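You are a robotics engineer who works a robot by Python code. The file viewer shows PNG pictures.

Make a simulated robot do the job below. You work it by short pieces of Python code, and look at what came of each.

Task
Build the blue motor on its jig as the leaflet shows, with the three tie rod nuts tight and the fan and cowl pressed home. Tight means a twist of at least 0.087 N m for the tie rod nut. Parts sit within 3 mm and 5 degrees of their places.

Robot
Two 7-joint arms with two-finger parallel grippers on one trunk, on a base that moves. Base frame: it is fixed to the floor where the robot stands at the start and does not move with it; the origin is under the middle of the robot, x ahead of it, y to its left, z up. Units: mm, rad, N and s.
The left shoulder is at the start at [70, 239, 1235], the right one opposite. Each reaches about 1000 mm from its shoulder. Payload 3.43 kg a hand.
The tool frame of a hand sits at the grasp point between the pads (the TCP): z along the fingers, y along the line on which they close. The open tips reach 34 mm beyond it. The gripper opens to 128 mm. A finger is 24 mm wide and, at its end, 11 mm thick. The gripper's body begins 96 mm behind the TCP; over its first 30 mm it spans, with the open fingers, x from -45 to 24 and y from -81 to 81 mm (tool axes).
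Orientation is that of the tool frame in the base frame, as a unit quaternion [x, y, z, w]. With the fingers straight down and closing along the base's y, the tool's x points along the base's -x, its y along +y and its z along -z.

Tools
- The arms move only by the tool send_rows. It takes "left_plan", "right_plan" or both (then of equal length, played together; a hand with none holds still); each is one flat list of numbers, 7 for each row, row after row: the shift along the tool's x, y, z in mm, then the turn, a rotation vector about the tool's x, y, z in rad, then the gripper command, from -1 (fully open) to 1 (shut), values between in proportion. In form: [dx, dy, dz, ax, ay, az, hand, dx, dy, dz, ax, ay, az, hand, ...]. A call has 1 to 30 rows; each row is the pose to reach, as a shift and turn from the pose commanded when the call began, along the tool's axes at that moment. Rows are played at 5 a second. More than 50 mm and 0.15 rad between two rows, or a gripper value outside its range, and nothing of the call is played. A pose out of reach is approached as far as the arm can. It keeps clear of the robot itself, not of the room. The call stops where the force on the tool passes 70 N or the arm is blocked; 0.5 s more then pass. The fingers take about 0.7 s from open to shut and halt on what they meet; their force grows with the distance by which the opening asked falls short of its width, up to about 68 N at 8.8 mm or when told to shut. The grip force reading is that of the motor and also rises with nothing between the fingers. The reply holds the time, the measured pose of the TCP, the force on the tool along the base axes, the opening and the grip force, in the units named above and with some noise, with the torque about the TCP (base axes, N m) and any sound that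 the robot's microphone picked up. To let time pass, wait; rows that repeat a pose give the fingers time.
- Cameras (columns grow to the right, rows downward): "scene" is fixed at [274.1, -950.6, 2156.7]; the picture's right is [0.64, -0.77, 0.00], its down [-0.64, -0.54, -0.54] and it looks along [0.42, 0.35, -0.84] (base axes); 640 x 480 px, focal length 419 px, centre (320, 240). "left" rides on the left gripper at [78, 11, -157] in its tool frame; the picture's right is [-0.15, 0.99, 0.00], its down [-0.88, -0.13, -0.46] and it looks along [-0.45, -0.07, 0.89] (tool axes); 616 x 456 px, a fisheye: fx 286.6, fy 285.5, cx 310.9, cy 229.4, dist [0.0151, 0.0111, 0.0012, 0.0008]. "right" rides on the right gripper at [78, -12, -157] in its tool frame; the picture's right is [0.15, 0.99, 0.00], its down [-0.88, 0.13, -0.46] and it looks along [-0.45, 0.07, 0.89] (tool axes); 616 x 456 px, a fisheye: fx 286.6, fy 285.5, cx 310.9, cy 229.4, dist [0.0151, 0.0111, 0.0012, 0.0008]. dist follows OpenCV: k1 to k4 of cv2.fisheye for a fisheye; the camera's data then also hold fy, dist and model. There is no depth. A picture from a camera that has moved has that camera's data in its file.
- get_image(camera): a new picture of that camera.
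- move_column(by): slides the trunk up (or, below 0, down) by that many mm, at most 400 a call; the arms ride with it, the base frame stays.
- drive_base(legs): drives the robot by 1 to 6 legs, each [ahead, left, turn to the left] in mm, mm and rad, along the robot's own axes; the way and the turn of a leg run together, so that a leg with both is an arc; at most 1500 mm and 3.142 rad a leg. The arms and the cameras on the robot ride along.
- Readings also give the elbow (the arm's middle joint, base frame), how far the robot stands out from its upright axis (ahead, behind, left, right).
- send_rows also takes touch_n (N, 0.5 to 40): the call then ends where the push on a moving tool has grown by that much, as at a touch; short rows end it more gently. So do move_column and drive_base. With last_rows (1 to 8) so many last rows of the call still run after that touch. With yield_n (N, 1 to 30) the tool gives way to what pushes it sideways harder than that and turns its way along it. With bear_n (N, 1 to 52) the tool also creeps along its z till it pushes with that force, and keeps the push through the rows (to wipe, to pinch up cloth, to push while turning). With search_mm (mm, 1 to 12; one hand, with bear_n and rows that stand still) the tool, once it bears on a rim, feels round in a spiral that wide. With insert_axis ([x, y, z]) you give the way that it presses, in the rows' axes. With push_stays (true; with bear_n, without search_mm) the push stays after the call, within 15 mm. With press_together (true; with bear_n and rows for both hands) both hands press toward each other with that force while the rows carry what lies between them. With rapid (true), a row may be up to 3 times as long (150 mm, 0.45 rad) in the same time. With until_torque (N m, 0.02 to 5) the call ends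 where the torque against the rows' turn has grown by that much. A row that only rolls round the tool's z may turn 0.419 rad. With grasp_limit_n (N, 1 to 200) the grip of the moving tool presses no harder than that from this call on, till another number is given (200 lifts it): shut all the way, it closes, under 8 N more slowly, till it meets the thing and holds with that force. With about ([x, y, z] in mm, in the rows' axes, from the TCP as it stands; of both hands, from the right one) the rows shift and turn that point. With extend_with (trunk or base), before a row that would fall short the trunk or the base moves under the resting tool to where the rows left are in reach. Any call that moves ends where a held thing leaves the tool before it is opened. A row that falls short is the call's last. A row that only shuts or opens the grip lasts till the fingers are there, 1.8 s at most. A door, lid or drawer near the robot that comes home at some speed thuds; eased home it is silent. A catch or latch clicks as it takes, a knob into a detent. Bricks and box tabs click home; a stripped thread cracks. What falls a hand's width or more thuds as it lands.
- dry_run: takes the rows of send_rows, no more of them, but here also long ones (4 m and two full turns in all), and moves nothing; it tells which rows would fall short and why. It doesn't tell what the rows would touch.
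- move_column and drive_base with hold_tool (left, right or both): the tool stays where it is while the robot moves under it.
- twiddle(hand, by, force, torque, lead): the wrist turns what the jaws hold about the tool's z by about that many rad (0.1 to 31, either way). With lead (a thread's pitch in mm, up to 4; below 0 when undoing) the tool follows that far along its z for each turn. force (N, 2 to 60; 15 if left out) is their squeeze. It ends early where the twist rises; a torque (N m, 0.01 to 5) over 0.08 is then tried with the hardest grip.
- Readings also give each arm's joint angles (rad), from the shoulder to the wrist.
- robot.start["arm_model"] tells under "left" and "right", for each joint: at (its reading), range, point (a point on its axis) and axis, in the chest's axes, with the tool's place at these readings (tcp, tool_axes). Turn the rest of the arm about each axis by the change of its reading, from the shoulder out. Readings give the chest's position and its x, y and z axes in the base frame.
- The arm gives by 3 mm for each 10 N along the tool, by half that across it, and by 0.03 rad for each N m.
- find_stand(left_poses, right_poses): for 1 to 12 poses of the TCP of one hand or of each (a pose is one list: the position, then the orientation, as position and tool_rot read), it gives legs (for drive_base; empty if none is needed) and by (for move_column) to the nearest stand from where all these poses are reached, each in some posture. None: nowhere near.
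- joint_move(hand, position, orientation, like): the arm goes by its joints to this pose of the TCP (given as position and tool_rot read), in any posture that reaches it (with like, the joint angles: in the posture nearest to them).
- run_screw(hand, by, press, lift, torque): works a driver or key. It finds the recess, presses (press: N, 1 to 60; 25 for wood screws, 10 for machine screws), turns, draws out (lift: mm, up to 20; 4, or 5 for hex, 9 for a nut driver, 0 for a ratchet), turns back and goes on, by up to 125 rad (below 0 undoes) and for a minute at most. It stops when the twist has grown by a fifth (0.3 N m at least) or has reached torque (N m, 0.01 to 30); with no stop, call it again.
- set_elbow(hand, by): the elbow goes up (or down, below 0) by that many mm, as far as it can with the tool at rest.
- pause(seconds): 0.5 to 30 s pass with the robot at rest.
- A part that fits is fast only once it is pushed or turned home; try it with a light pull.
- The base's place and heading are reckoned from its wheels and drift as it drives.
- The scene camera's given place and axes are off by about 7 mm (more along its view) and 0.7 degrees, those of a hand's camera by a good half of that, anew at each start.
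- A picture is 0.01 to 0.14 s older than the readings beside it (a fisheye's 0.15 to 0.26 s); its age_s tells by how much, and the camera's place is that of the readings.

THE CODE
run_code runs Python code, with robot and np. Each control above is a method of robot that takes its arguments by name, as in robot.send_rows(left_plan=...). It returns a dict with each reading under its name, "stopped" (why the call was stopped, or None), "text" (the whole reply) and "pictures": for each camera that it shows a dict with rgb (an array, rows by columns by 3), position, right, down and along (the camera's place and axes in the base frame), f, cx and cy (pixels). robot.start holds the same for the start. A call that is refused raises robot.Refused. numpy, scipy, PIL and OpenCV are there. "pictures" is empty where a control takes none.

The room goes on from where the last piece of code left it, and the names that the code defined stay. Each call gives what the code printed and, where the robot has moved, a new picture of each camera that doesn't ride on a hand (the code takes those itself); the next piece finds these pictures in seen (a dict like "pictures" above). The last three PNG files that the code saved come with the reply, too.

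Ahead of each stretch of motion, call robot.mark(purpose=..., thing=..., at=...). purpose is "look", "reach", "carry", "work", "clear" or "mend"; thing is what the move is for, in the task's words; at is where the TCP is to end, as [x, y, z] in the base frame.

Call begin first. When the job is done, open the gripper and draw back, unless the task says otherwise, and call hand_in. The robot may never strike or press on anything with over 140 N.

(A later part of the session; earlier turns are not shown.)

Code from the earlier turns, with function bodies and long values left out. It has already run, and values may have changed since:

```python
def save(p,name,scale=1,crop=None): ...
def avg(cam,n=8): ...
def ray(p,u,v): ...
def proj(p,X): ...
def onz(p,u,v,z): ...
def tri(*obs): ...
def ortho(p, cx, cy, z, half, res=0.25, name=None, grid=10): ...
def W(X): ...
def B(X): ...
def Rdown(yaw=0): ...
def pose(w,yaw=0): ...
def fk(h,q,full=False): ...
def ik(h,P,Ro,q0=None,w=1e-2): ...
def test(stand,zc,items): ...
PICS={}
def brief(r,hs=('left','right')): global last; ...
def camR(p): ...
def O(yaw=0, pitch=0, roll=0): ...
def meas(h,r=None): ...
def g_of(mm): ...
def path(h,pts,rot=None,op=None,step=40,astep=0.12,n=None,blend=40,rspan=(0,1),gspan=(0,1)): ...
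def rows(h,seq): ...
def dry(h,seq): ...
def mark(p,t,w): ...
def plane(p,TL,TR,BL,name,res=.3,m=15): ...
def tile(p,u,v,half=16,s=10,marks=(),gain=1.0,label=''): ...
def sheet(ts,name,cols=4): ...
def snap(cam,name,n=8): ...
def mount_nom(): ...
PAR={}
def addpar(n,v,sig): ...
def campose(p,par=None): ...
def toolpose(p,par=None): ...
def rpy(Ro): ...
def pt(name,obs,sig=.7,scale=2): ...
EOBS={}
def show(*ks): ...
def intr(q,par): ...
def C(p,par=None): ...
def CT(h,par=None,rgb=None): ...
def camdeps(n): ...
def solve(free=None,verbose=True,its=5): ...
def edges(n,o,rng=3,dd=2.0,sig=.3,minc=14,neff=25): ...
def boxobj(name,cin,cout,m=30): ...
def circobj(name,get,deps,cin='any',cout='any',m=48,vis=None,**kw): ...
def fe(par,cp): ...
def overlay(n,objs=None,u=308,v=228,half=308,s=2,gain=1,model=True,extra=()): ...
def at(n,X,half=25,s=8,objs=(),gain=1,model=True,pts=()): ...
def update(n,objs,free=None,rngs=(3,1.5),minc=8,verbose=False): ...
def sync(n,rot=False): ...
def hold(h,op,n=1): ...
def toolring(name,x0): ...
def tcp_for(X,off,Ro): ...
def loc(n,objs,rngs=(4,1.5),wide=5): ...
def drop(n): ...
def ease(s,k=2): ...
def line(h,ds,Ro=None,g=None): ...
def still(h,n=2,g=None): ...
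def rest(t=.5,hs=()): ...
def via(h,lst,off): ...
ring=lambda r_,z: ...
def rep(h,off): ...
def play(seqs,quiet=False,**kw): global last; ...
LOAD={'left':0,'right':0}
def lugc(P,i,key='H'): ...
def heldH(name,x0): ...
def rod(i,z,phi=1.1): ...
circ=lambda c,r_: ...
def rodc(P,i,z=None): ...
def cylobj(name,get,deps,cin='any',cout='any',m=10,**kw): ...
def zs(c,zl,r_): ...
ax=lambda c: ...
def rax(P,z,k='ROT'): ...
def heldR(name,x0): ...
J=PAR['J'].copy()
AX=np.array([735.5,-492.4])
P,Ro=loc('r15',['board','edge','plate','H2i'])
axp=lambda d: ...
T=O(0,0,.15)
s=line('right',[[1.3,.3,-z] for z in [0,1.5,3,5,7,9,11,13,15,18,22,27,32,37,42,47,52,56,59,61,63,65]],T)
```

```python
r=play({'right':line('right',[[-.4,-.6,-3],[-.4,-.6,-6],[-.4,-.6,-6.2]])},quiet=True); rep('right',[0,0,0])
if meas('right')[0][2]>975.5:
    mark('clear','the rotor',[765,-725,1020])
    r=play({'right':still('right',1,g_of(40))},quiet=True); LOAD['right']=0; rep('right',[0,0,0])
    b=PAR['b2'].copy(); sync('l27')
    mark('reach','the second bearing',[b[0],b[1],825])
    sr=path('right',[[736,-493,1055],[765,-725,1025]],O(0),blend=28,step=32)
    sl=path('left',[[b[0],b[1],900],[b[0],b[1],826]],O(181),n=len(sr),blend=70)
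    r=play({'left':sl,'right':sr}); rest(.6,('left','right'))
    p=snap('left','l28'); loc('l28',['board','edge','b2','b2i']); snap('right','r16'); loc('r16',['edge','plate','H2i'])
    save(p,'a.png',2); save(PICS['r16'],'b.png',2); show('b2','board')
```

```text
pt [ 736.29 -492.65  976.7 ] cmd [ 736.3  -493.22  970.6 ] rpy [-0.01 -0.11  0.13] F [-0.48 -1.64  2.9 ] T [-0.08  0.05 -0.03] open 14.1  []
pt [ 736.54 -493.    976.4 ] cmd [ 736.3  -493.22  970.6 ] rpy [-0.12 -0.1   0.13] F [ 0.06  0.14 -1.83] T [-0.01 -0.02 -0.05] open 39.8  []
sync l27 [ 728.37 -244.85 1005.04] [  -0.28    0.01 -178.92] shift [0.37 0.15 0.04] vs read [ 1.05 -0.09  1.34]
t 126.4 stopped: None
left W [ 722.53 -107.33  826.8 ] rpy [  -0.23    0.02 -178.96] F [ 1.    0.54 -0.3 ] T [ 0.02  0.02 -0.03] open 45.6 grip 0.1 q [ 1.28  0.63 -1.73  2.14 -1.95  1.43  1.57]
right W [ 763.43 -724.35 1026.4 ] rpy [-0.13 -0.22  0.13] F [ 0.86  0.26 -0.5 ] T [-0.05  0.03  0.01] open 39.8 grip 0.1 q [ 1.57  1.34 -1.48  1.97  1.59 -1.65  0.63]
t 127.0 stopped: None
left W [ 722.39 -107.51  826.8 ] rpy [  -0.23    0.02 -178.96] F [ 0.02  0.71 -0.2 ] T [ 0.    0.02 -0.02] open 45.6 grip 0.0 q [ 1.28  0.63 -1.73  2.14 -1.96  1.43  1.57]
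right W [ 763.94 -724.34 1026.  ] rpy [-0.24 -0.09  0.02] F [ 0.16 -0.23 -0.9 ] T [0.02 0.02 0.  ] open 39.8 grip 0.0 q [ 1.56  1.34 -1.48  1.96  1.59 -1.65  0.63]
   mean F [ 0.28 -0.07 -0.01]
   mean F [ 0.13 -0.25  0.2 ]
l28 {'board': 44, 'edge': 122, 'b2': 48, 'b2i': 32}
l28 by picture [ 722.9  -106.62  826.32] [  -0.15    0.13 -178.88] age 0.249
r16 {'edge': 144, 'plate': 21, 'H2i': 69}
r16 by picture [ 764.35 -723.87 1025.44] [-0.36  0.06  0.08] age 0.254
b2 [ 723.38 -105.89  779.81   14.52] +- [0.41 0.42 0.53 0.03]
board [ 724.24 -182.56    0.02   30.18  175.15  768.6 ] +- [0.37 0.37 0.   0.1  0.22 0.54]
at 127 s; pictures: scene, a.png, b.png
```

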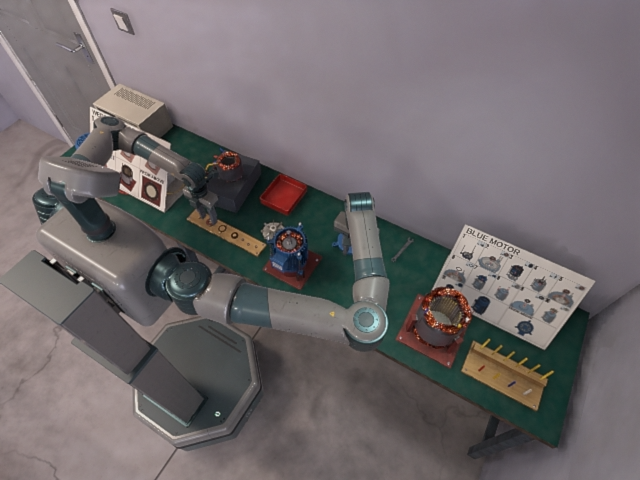

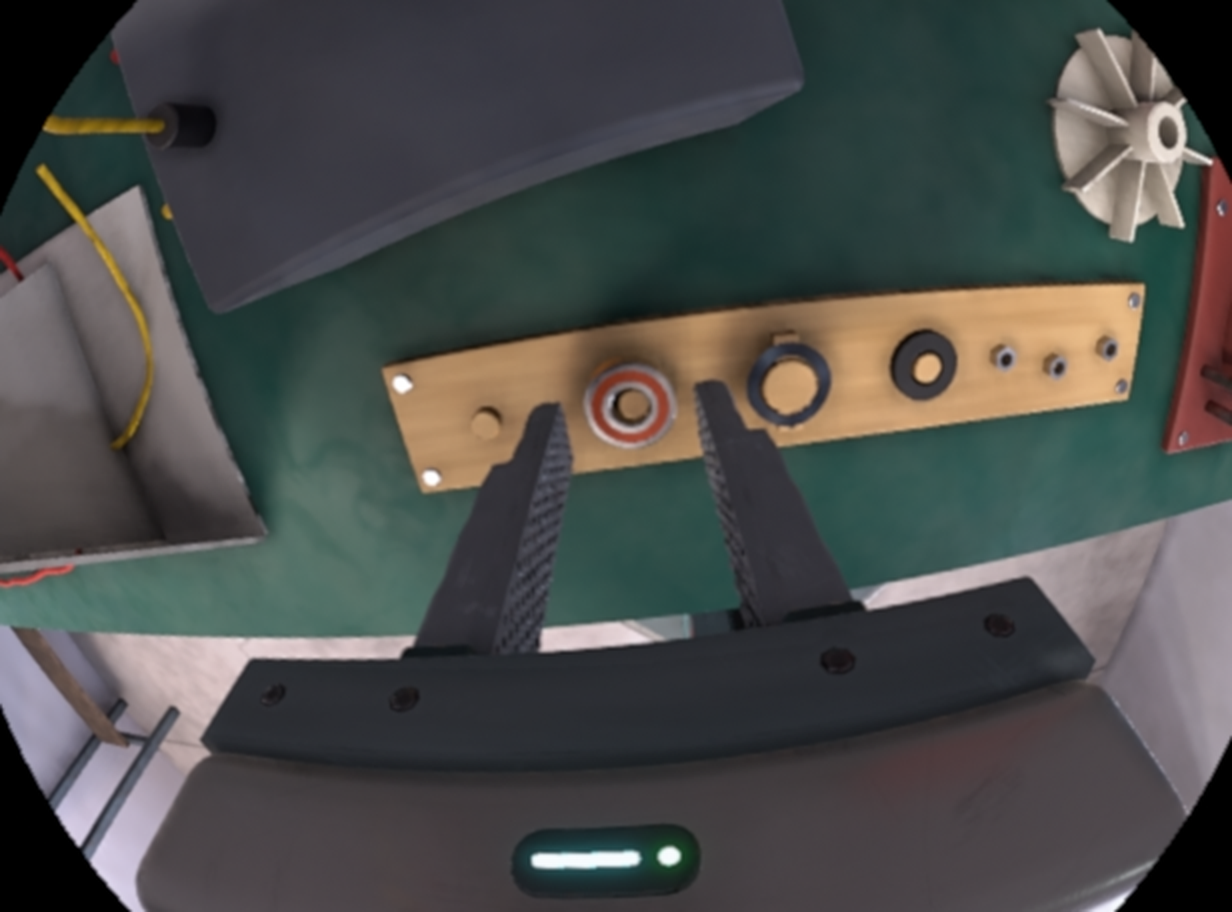

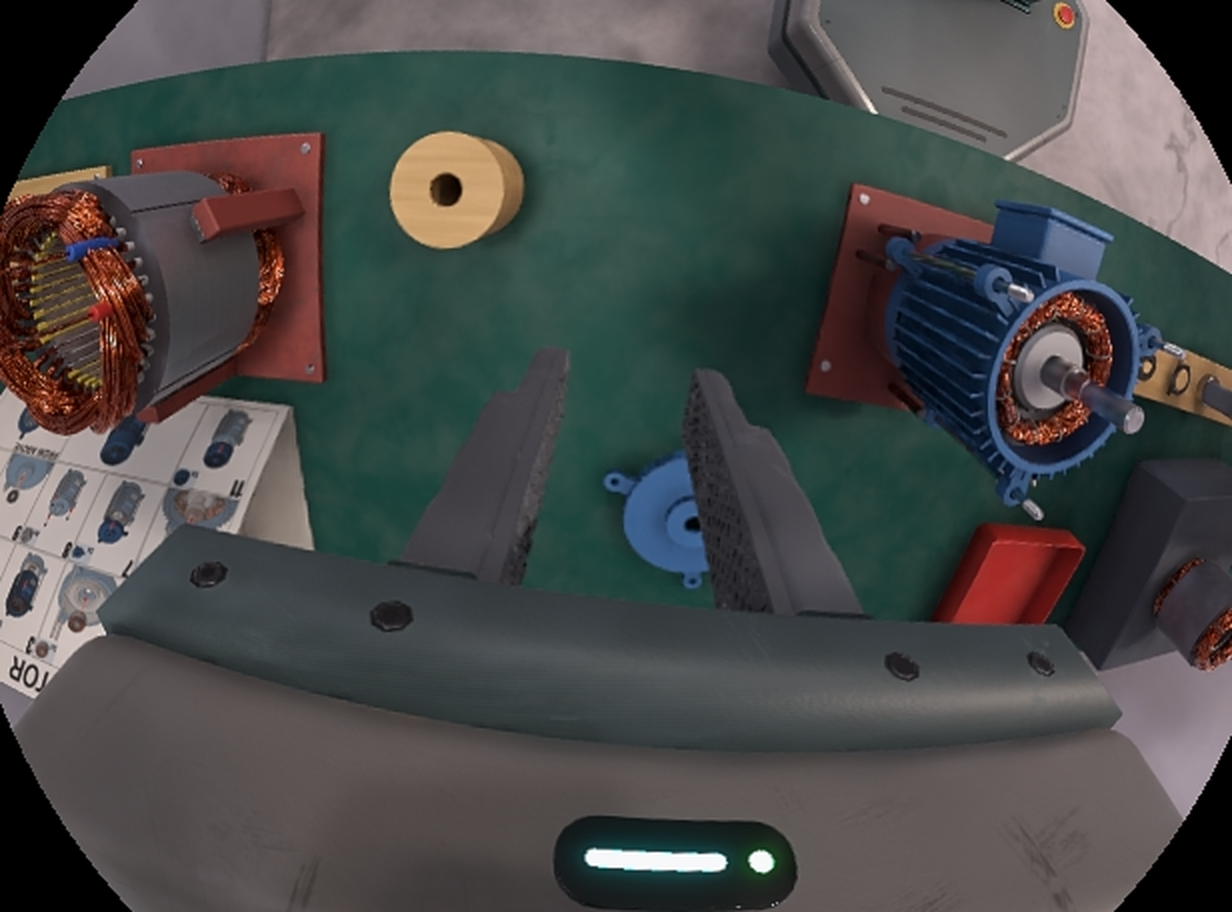

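```python
sync('l28'); b=PAR['b2'].copy(); TL=O(181)
mark('reach','the second bearing',[b[0],b[1],806])
s=path('left',[[b[0],b[1],806]],TL,n=3); s+=[(s[-1][0],s[-1][1],1.0)]
r=play({'left':s},grasp_limit_n=30)
ST=onz(C('r16'),566.7,210.2,986.6); print('shaft top',ST)
if 32<last['left_opening']<36:
    mark('carry','the second bearing',[ST[0],ST[1],972])
    s=path('left',[[b[0],b[1],850],[730,-330,1040],[AX[0],AX[1],1042],[AX[0],AX[1],1030]],TL,blend=[25,110,10],step=38)
    r=play({'left':s}); rest(.7,('left',))
    p=snap('left','l29'); P,Ro=loc('l29',['board','edge','plate','H2i','H2o0']); snap('right','r17'); loc('r17',['edge','plate','H2i'])
    toolring('hb2',[0,0,26.3]); update('l29',['hb2','hb2i'],free=['hb2']); show('hb2'); print(P+Ro.apply(PAR['hb2']))
    sheet([overlay('l29',['hb2'],315,210,33,12,gain=1.3),at('r17',[*AX,985],40,10,gain=1.3)],'a.png',2)
    at('r16',[*AX,950],50,10,['H2i'],gain=1.3,pts=[circ([*AX,z],r_) for z,r_ in((986.6,6.2),(917.2,25.6),(935,9.5))]).save('b.png')
```

```text
sync l28 [ 722.9  -106.62  826.32] [  -0.15    0.13 -178.88] shift [-0.48 -0.74  0.32] vs read [ 0.51  0.88 -0.48]
t 128.9 stopped: None
left W [ 723.74 -106.72  808.  ] rpy [  -0.02   -0.23 -178.96] F [-0.25 -2.7  -1.1 ] T [-0.08  0.01  0.01] open 34.0 grip 26.3 q [ 1.25  0.63 -1.74  2.11 -1.98  1.41  1.55]
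shaft top [ 735.86 -490.29  986.6 ]
t 132.6 stopped: None
left W [ 735.64 -491.12 1029.1 ] rpy [   0.1    -0.12 -178.73] F [-0.95  0.36 -0.9 ] T [-0.01  0.    0.  ] open 33.9 grip 26.3 q [ 1.6  -0.27 -1.51  1.42 -1.56  1.63  1.71]
t 133.3 stopped: None
left W [ 735.39 -491.38 1028.9 ] rpy [   0.11   -0.01 -178.73] F [-0.57  0.2  -0.8 ] T [-0.   -0.01 -0.01] open 33.9 grip 26.1 q [ 1.6  -0.27 -1.51  1.42 -1.56  1.63  1.71]
   mean F [-0.06 -0.11 -0.63]
l29 {'board': 12, 'edge': 155, 'plate': 51, 'H2i': 53, 'H2o0': 15}
l29 by picture [ 736.05 -491.4  1028.95] [  -0.13   -0.01 -178.91] age 0.251
r17 {'edge': 149, 'plate': 23, 'H2i': 61}
r17 by picture [ 764.45 -723.79 1025.35] [-0.36  0.05  0.08] age 0.256
l29 {'hb2': 48, 'hb2i': 32}
hb2 [-0.77 -0.09 25.84] +- [0.25 0.06 0.54]
[ 735.27 -491.26 1003.11]
at 133 s; pictures: scene, a.png, b.png
```

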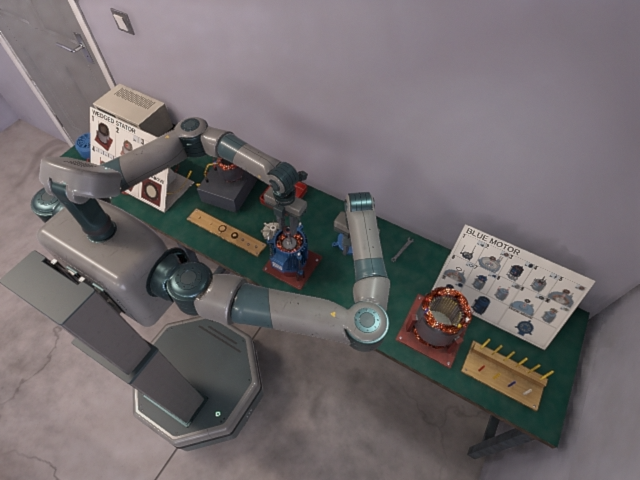

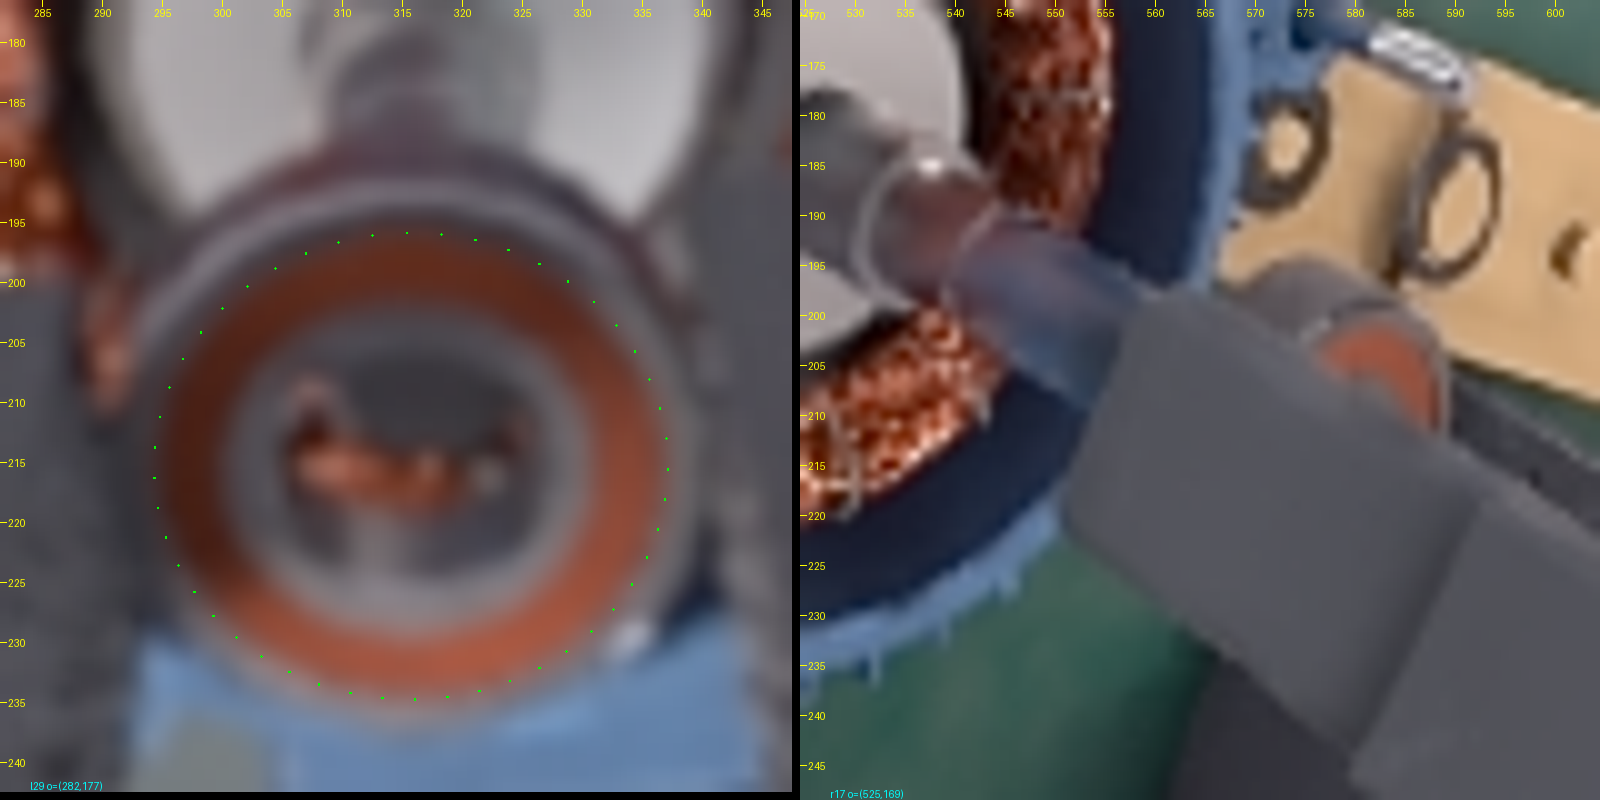

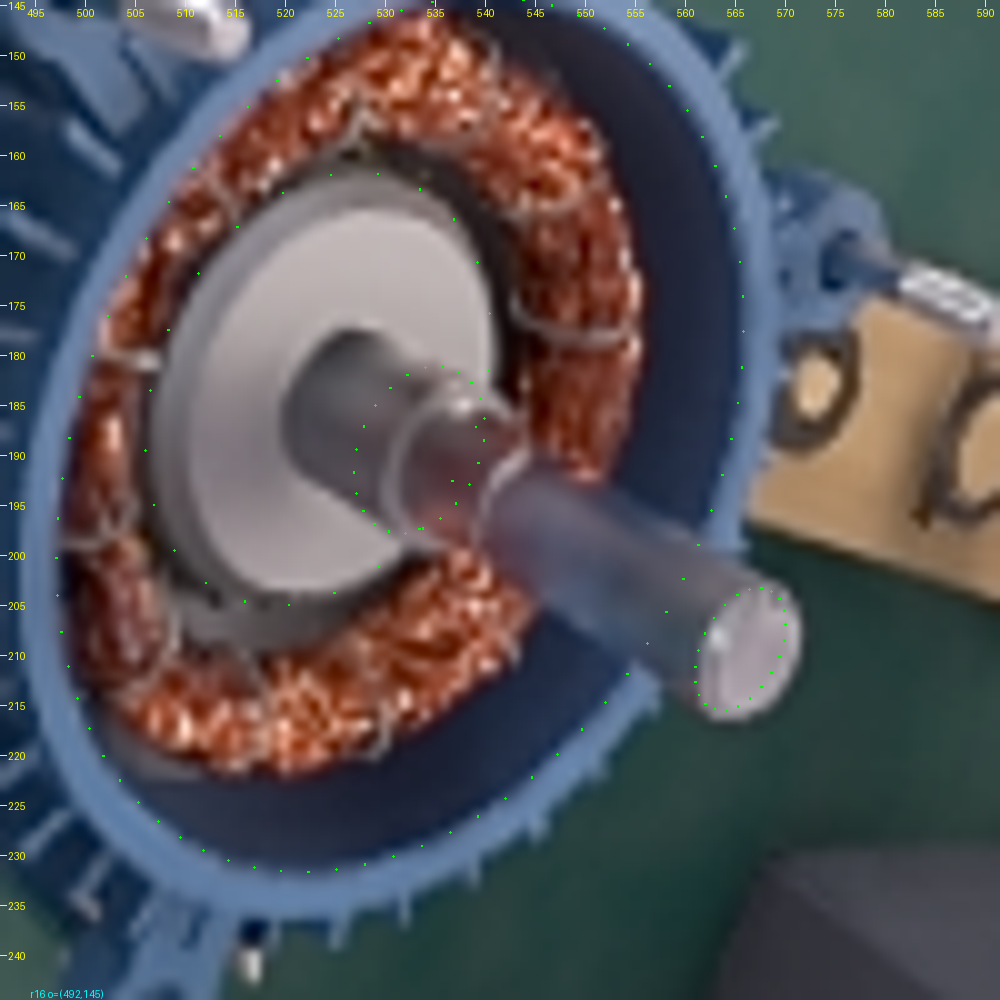

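```python
print(tri((C('r16'),566.6,209.6),(C('l29'),317.0,205.8)))
c=C('l29'); print('far edge',onz(c,317,214.3,986.5),'shoulder',onz(c,317.3,186,938))
addpar('R2',[*AX,917],[3,3,3]); circobj('r2ring',lambda P:[*P['R2'],23.0],['R2'],'grey','any',w=[-1,-1,-1],m=60,dd=1.5)
for n in('l29','r16'): update(n,['r2ring'],free=['R2'],rngs=(2,1.2))
show('R2')
sheet([at('l29',[*AX,960],33,12,['r2ring'],gain=1.3,pts=[circ([*AX,986.5],7.4),circ([*AX,938],9.5)]),at('r16',[*AX,940],40,10,['r2ring'],gain=1.3)],'a.png',2)
```

```text
(array([ 735.61, -492.14,  987.25]), array([0.53, 0.53]))
far edge [ 729.01 -491.47  986.5 ] shoulder [ 735.   -492.95  938.  ]
l29 {'r2ring': 46}
r16 {'r2ring': 36}
R2 [ 733.64 -492.12  915.8 ] +- [0.09 0.08 0.23]
at 133 s; pictures: a.png
```

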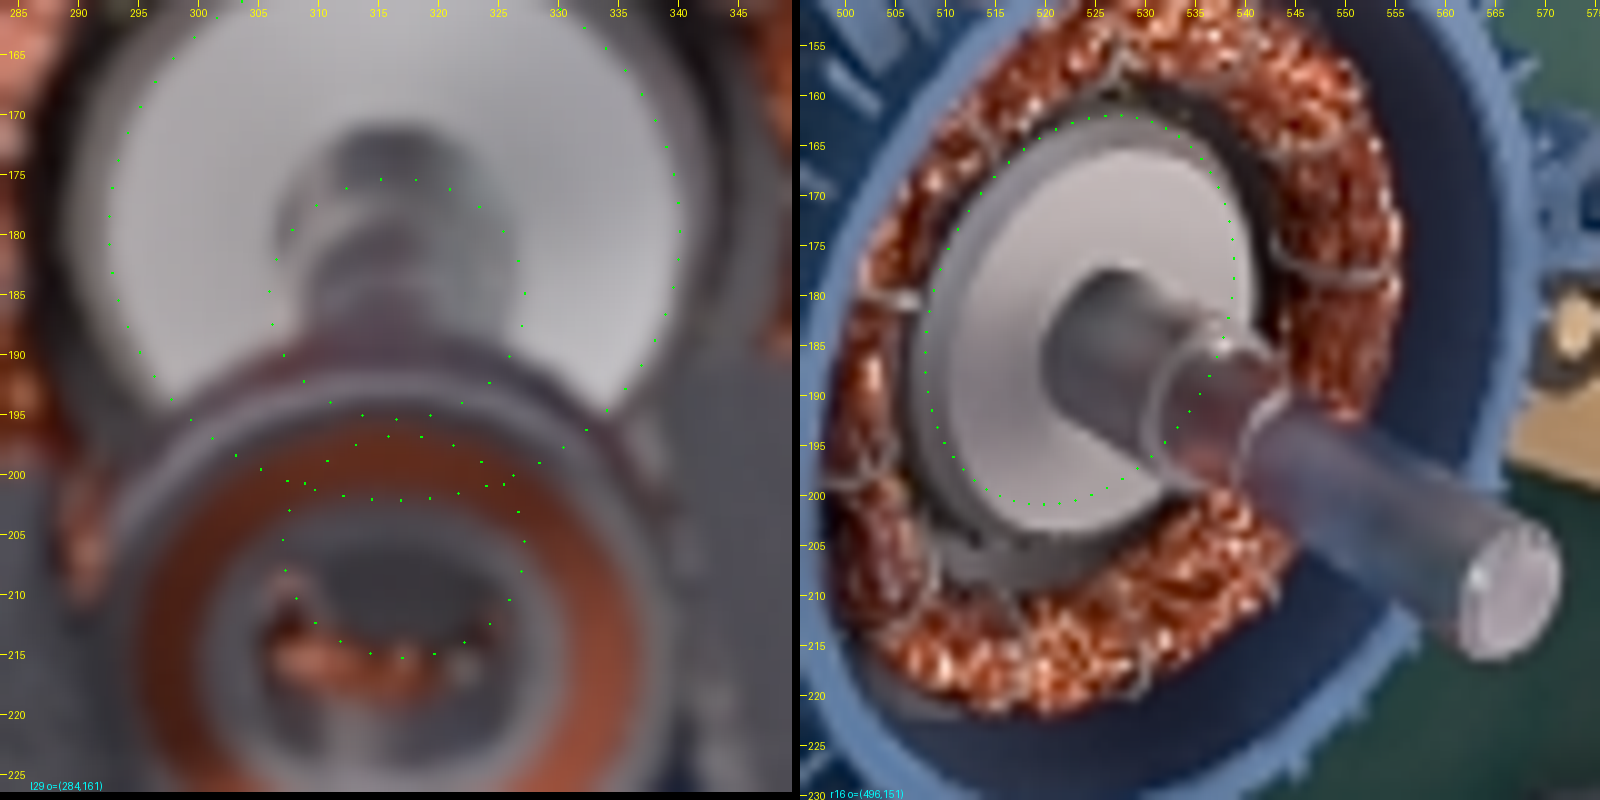

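```python
for k in [k for k in EOBS if k[1]=='r2ring']: EOBS.pop(k)
s=line('left',[[.4,-1.0,-z] for z in [1,2.5,4,5.5,7,8.5,10,12,15,19,24,29,34,39,43,47,50,52,54,56,58]],TL)
r=play({'left':s},touch_n=6,quiet=True); rep('left',[-.8,0,36.9])
```

```text
>> ["stopped in row 21 (left hand): the force on the tool changed by as much as was asked; the commanded pose now lies on the row's line, as far along as the tool got"]
pt [ 735.41 -493.09  940.6 ] cmd [ 735.41 -493.16  940.6 ] rpy [  -0.11    0.01 -178.96] F [-0.29  0.66  0.8 ] T [0.01 0.03 0.02] open 33.9 stopped in row 21 (left hand): the force on the tool changed by as much as was asked; the commanded pose now lies on the row's line, as far along as the tool got []
at 138 s; pictures: scene
```

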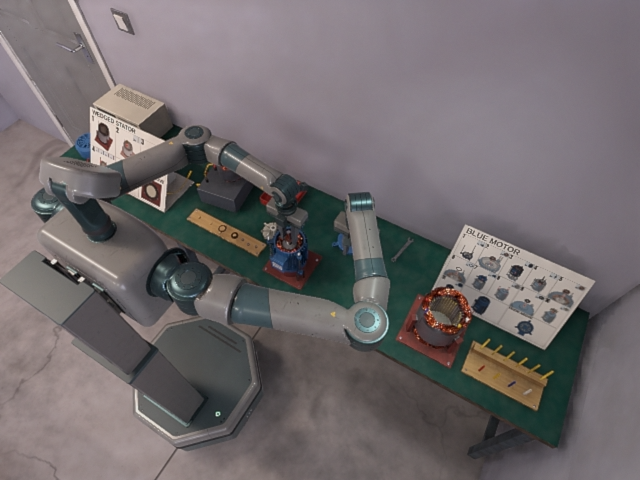

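```python
mark('work','the second bearing',[736,-493,977])
r=play({'left':line('left',[[0,0,-2.5],[0,0,-4]])},quiet=True); rep('left',[-.8,0,36.9])
X=onz(C('l28'),394.5,191.7,778); print(X)
addpar('wa',[*X,17,12.5],[5,5,6,2,2])
circobj('wao',lambda P:P['wa'][:4],['wa'],'any','wood',w=[1,.7,.2],m=48,dd=2); circobj('wai',lambda P:[*P['wa'][:3],P['wa'][4]],['wa'],'wood','any',w=[-1,-.7,-.2],m=40,dd=2)
X=onz(C('l28'),461.7,182.3,775); print(X)
addpar('se',[*X,15,7],[5,5,6,2,2])
circobj('seo',lambda P:P['se'][:4],['se'],'any','wood',w=[1,.7,.2],m=48,dd=2,vis='far')
VS=['l2','l3','l4','l26','l28','l17','l7','l23','r14','r15']
for rng in(3,1.5):
    for n in VS:
        for o in('wao','wai','seo'): edges(n,o,rng)
    solve(free=['wa','se'],verbose=rng<2,its=3)
show('wa','se')
w=PAR['wa'][:3]
sheet([at(n,w,25,8,['wao','wai'],gain=1.3) for n in('l28','l4','l7','l23')]+[at(n,PAR['se'][:3],25,8,['seo'],gain=1.8) for n in('l28','l4','l7','l23')]+[at(n,[724,-290,772],33,6,gain=1.3) for n in('l28','l26','l7','l23')],'a.png')
```

```text
pt [ 735.23 -492.82  940.6 ] cmd [ 735.41 -493.16  936.6 ] rpy [   0.01    0.11 -178.84] F [ 1.97 -0.33  9.1 ] T [ 0.03  0.   -0.01] open 33.9  []
[ 724.84 -167.21  778.  ]
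[ 726.3 -225.8  775. ]
rms {'l2/wao': (0.18, 48), 'l2/wai': (0.24, 40), 'l2/seo': (0.06, 25), 'l3/wao': (0.19, 46), 'l3/wai': (0.28, 35), 'l3/seo': (0.08, 25), 'l4/wao': (0.31, 45), 'l4/wai': (0.26, 33), 'l4/seo': (0.04, 25), 'l26/wao': (0.13, 48), 'l26/wai': (0.47, 40), 'l26/seo': (0.07, 26), 'l28/wao': (0.17, 44), 'l28/wai': (0.78, 32), 'l28/seo': (0.08, 26), 'l17/wao': (0.33, 35), 'l17/wai': (0.52, 40), 'l17/seo': (0.05, 25), 'l7/wao': (0.28, 36), 'l7/wai': (0.7, 39), 'l7/seo': (0.12, 25), 'l23/wao': (0.11, 31), 'l23/wai': (0.37, 39), 'l23/seo': (0.18, 24), 'r14/wao': (0.2, 48), 'r14/wai': (0.24, 40), 'r14/seo': (0.06, 24), 'r15/wao': (0.26, 46), 'r15/wai': (0.35, 40), 'r15/seo': (0.12, 24)}
wa [ 724.26 -167.31  777.46   16.71   11.35] +- [0.03 0.03 0.05 0.03 0.03]
se [ 725.35 -227.38  774.25   14.64    7.  ] +- [0.04 0.04 0.09 0.05 2.  ]
at 139 s; pictures: scene, a.png
```

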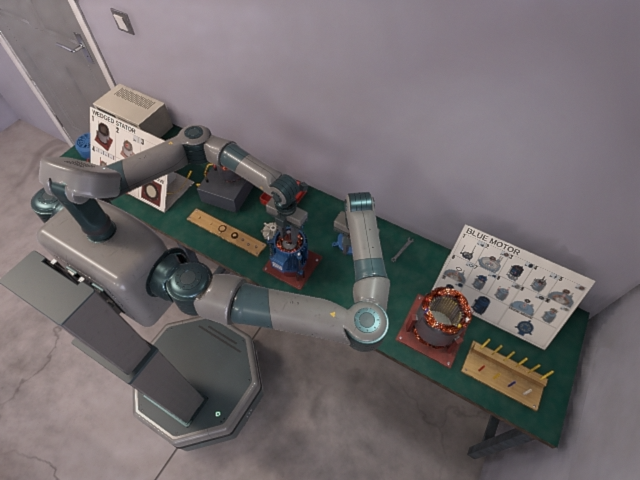

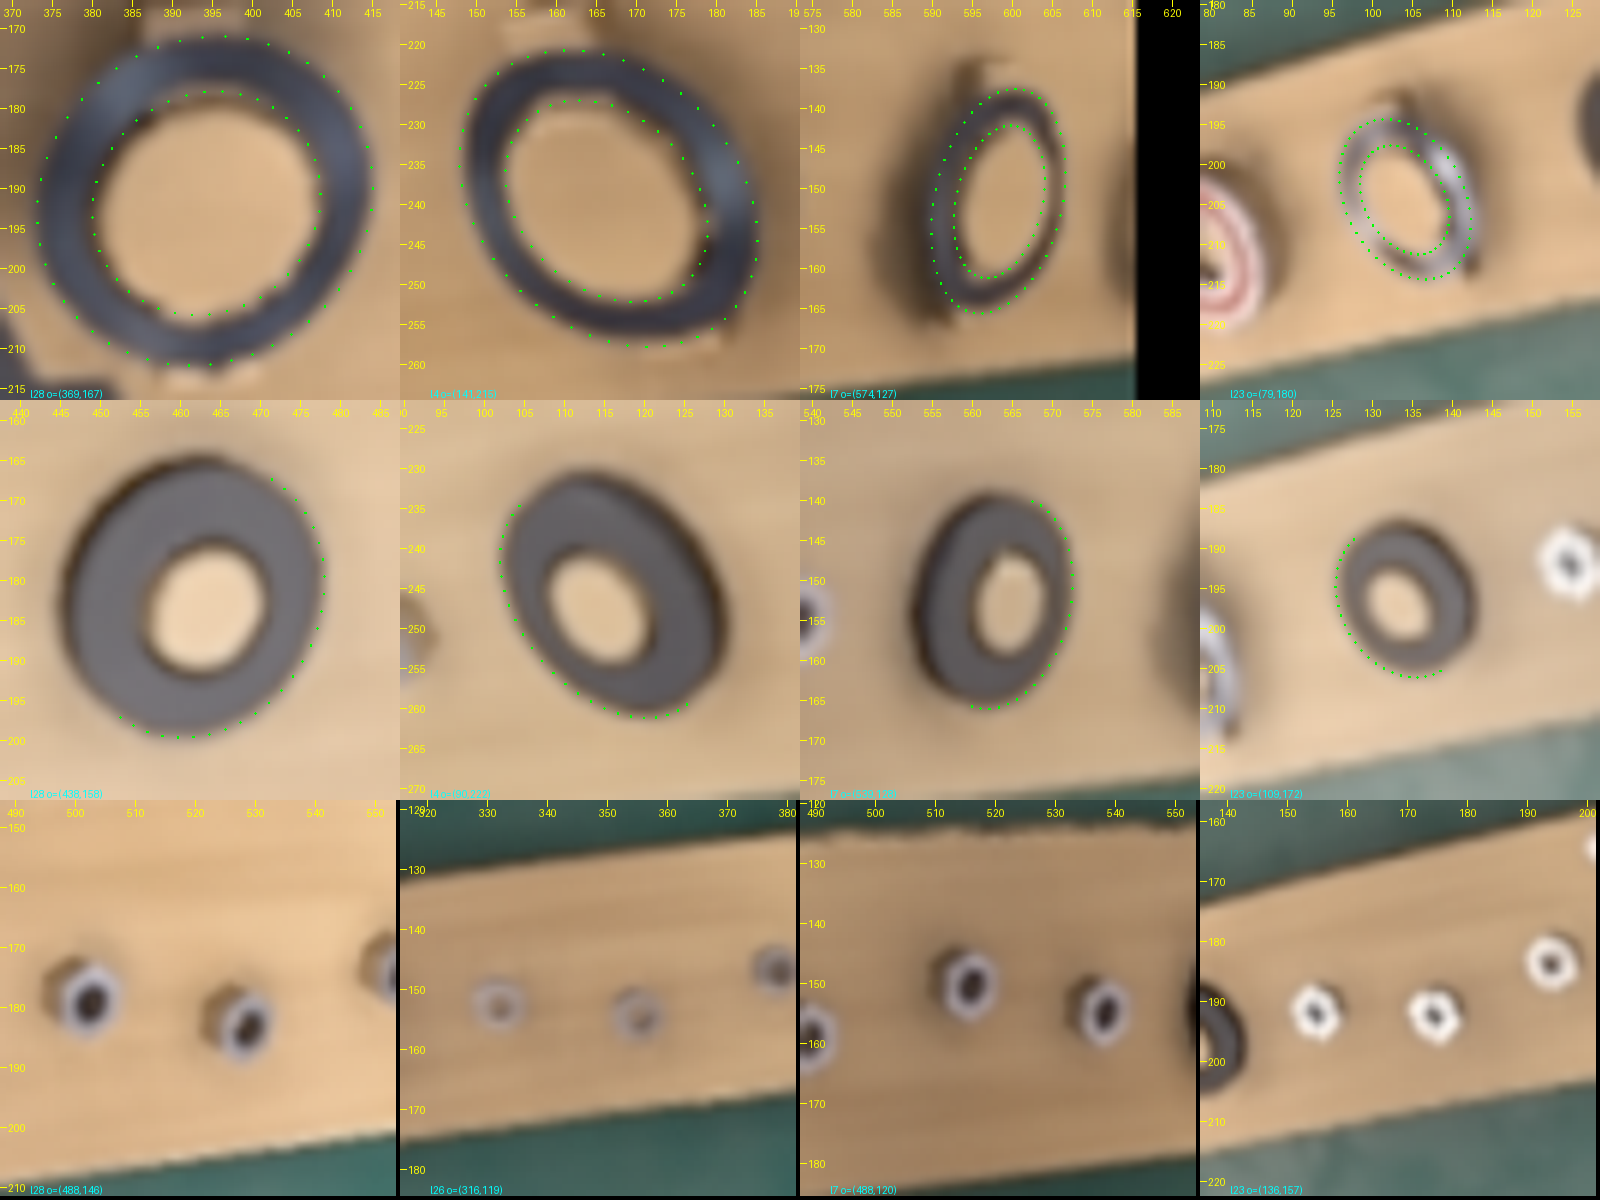

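```python
mark('clear','the second bearing',[736,-493,1035])
r=play({'left':line('left',[[0,0,3]],g=g_of(44))},quiet=True)
w=PAR['wa'].copy()
mark('reach','the wave washer',[w[0],w[1],808])
s=path('left',[[736,-493,1050],[730,-340,1040],[w[0],w[1],880],[w[0],w[1],820]],TL,blend=[24,110,40],step=40)
r=play({'left':s}); rest(.6,('left',))
p=snap('left','l30'); loc('l30',['board','edge','wao','seo','plate']); snap('right','r18',12); loc('r18',['edge','plate','H2i'])
addpar('bu',[*AX,950],[1,1,5]); circobj('bu',lambda P:[*P['bu'],P['b1'][3]],['b1','bu'],'red','any',w=[-1,1,.2],dd=1.5)
update('r18',['bu'],free=['bu'],rngs=(3,1.2)); show('bu')
sheet([at('l30',w[:3],50,8,['wao'],gain=1.3),at('r18',[*AX,950],40,10,['bu'],gain=1.3)],'a.png',2)
```

```text
t 143.5 stopped: None
left W [ 723.79 -166.87  822.5 ] rpy [   0.      0.   -178.84] F [ 0.2  -0.64  0.1 ] T [0.02 0.02 0.  ] open 43.8 grip 0.1 q [ 1.27  0.48 -1.73  2.08 -1.95  1.45  1.65]
t 144.1 stopped: None
left W [ 723.67 -166.96  822.3 ] rpy [   0.      0.   -178.84] F [ 0.71 -0.63 -0.2 ] T [ 0.01  0.02 -0.04] open 43.8 grip 0.0 q [ 1.27  0.48 -1.73  2.08 -1.95  1.45  1.65]
   mean F [ 0.57  0.21 -0.17]
l30 {'board': 44, 'edge': 110, 'wao': 41, 'seo': 26, 'plate': 16}
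l30 by picture [ 724.47 -167.17  822.47] [  -0.05    0.11 -178.87] age 0.243
r18 {'edge': 146, 'plate': 21, 'H2i': 68}
r18 by picture [ 764.37 -723.76 1025.45] [-0.37  0.04  0.09] age 0.248
r18 {'bu': 40}
bu [ 735.18 -492.11  950.49] +- [0.19 0.79 0.76]
at 144 s; pictures: scene, a.png
```

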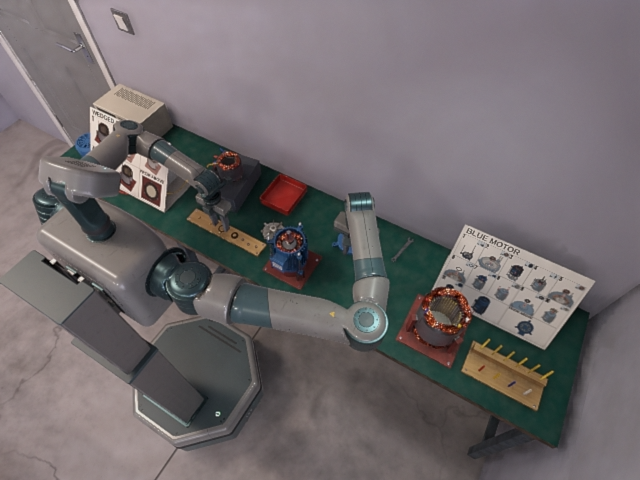

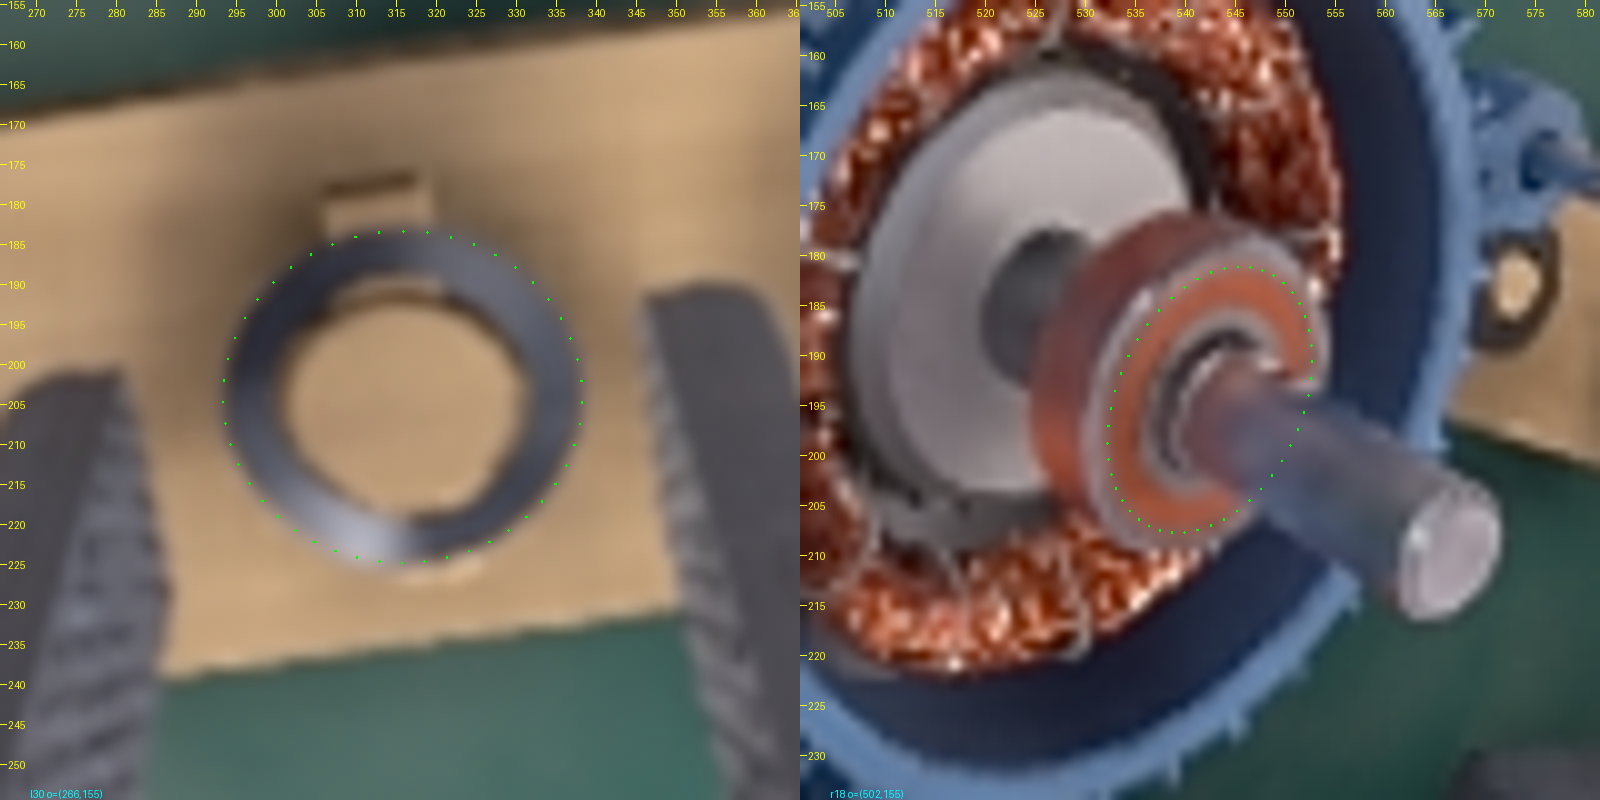

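```python
sync('l30')
s=path('left',[[w[0],w[1],808.2]],TL,n=3); s=ease(s,1); s+=[(s[-1][0],s[-1][1],1.0)]
r=play({'left':s},grasp_limit_n=15)
p=snap('left','l31'); P,Ro=loc('l31',['board','edge','seo','plate'])
at('l31',w[:3],45,10,['wao'],gain=1.3).save('a.png')
```

```text
sync l30 [ 724.47 -167.17  822.47] [  -0.05    0.11 -178.87] shift [0.21 0.14 2.47] vs read [ 0.8  -0.21  0.17]
t 146.2 stopped: None
left W [ 723.08 -167.46  806.7 ] rpy [  -0.24   -0.09 -178.73] F [-0.68 -0.39 -0.6 ] T [ 0.03  0.01 -0.02] open 33.7 grip 9.7 q [ 1.26  0.48 -1.75  2.05 -1.97  1.42  1.64]
l31 {'board': 42, 'edge': 68, 'seo': 26, 'plate': 15}
l31 by picture [ 724.09 -167.23  806.61] [  -0.2    -0.01 -178.82] age 0.222
at 146 s; pictures: scene, a.png
```

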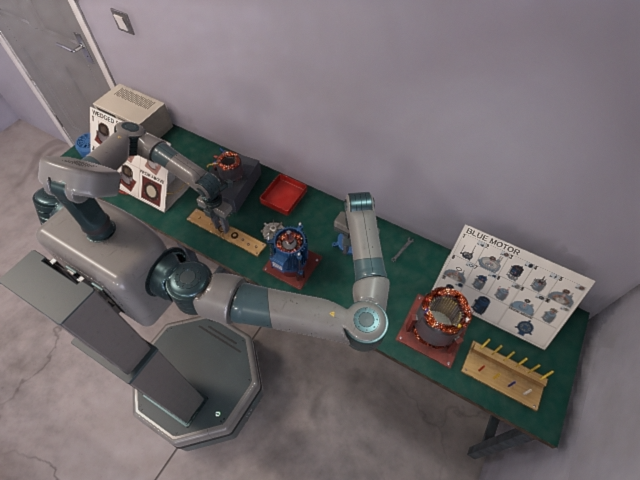

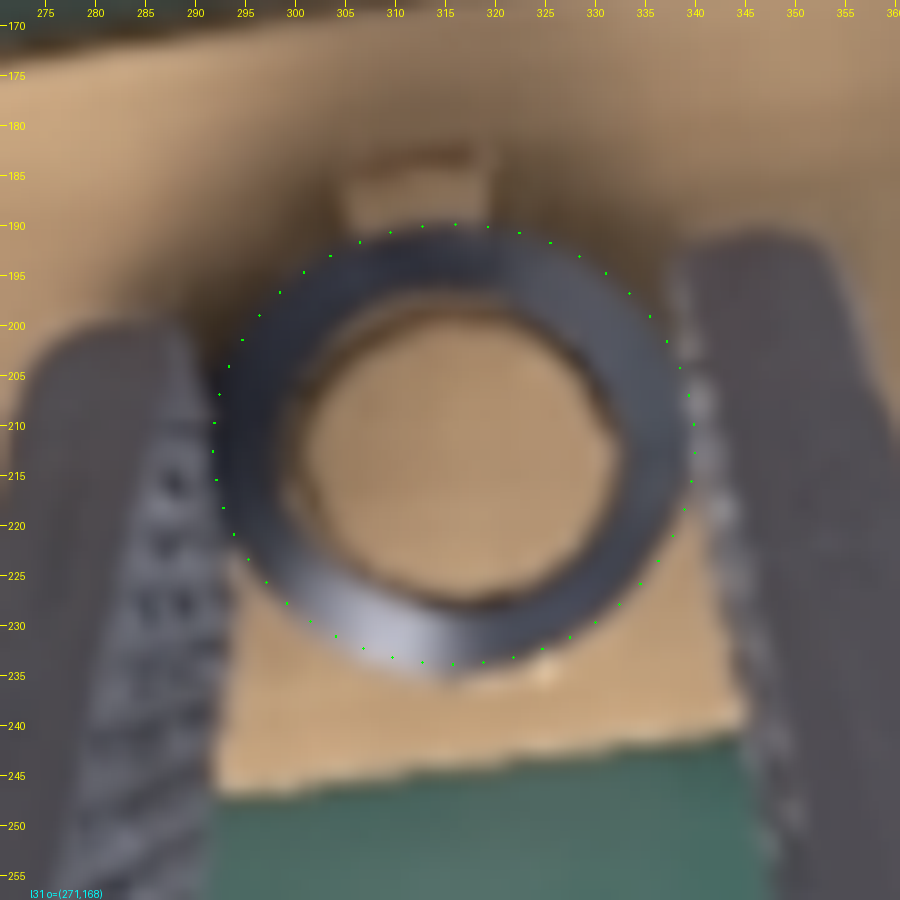

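```python
mark('carry','the wave washer',[*AX,985])
s=path('left',[[w[0],w[1],850],[730,-340,1042],[AX[0],AX[1],1045],[AX[0],AX[1],1026]],TL,blend=[25,100,14],step=38)
s+=[(np.array([*AX,z]),TL,1.0) for z in(1018,1008,998,991,988)]
r=play({'left':s}); rest(.6,('left',))
p=snap('left','l32'); P,Ro=loc('l32',['board','edge','plate','H2i','H2o0']); snap('right','r19'); loc('r19',['edge','plate','H2i'])
addpar('hw',[0,0,29.2],[3,3,.7]); circobj('hw',lambda P:[*P['hw'],16.9],['hw'],m=60,tool=True,w=[1,1,1])
update('l32',['hw'],free=['hw'],rngs=(2,1.2)); show('hw'); print(P+Ro.apply(PAR['hw']))
sheet([overlay('l32',['hw','bu'],315,210,40,10,gain=1.3,extra=[proj(C('l32'),circ([*AX,987.2],6.2))]),at('r19',[*AX,950],40,10,['bu'],gain=1.3)],'a.png',2)
```

```text
t 150.7 stopped: None
left W [ 734.38 -491.92  985.4 ] rpy [  -0.24   -0.09 -178.73] F [-0.05 -0.3  -0.2 ] T [-0.03  0.01 -0.02] open 33.7 grip 10.0 q [ 1.54 -0.28 -1.56  1.42 -1.61  1.59  1.71]
t 151.3 stopped: None
left W [ 734.35 -492.12  985.4 ] rpy [  -0.24   -0.09 -178.73] F [ 0.52 -1.1   0.7 ] T [0.   0.01 0.  ] open 33.7 grip 9.2 q [ 1.54 -0.28 -1.56  1.42 -1.61  1.59  1.71]
   mean F [-0.32  0.04 -0.23]
l32 {'board': 15, 'edge': 144, 'plate': 44, 'H2i': 55, 'H2o0': 14}
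l32 by picture [ 735.44 -492.53  985.94] [  -0.3    -0.06 -178.87] age 0.227
r19 {'edge': 153, 'plate': 25, 'H2i': 60}
r19 by picture [ 764.37 -723.7  1025.23] [-0.38  0.05  0.09] age 0.231
l32 {'hw': 46}
hw [ 0.91  0.06 28.57] +- [0.19 0.08 0.47]
[ 736.32 -492.42  957.37]
at 151 s; pictures: scene, a.png
```

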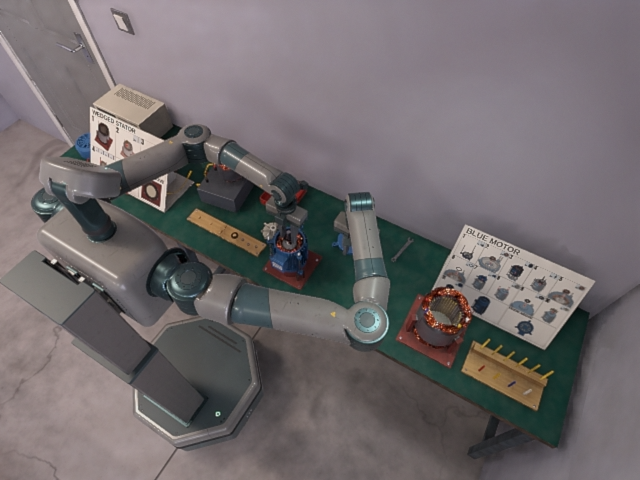

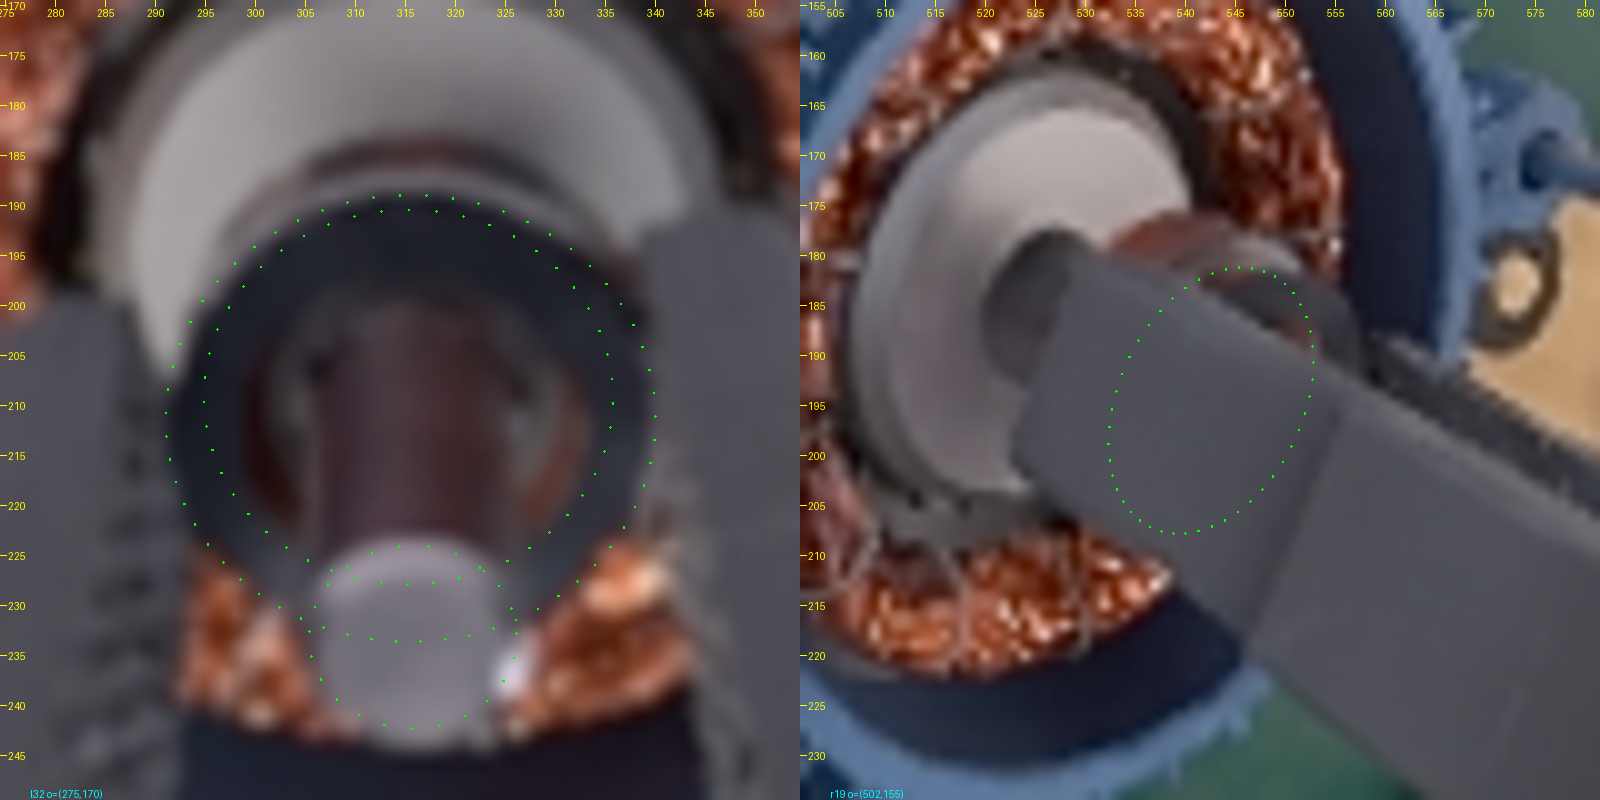

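```python
c=C('l32'); print(onz(c,315.5,186.2,950)-[17.3,0,0],onz(c,315.5,183,940.2)-[17.5,0,0],onz(c,315.8,235.2,987.2))
r=play({'left':line('left',[[-.9,0,-.8],[-1.1,0,-1.7]])},quiet=True); rest(.5,('left',))
p=snap('left','l33'); P,Ro=loc('l33',['board','edge','plate','H2i','H2o0']); print(P+Ro.apply(PAR['hw']))
overlay('l33',['hw'],315,210,40,10,gain=1.3,extra=[proj(C('l33'),circ([*PAR['bu'][:2],950],17.3))]).save('a.png')
```

```text
[ 735.31 -494.47  950.  ] [ 734.29 -494.38  940.2 ] [ 734.26 -492.25  987.2 ]
t 152.4 stopped: None
left W [ 735.78 -491.45  986.4 ] rpy [   0.      0.   -178.84] F [ 0.72 -1.14  5.  ] T [-0.09  0.03 -0.01] open 33.7 grip 10.3 q [ 1.54 -0.27 -1.56  1.43 -1.61  1.58  1.71]
   mean F [ 0.4  -0.79  4.52]
l33 {'board': 13, 'edge': 142, 'plate': 42, 'H2i': 54, 'H2o0': 15}
l33 by picture [ 734.21 -491.93  985.64] [  -0.11    0.   -178.88] age 0.251
[ 735.12 -491.91  957.07]
at 152 s; pictures: scene, a.png
```

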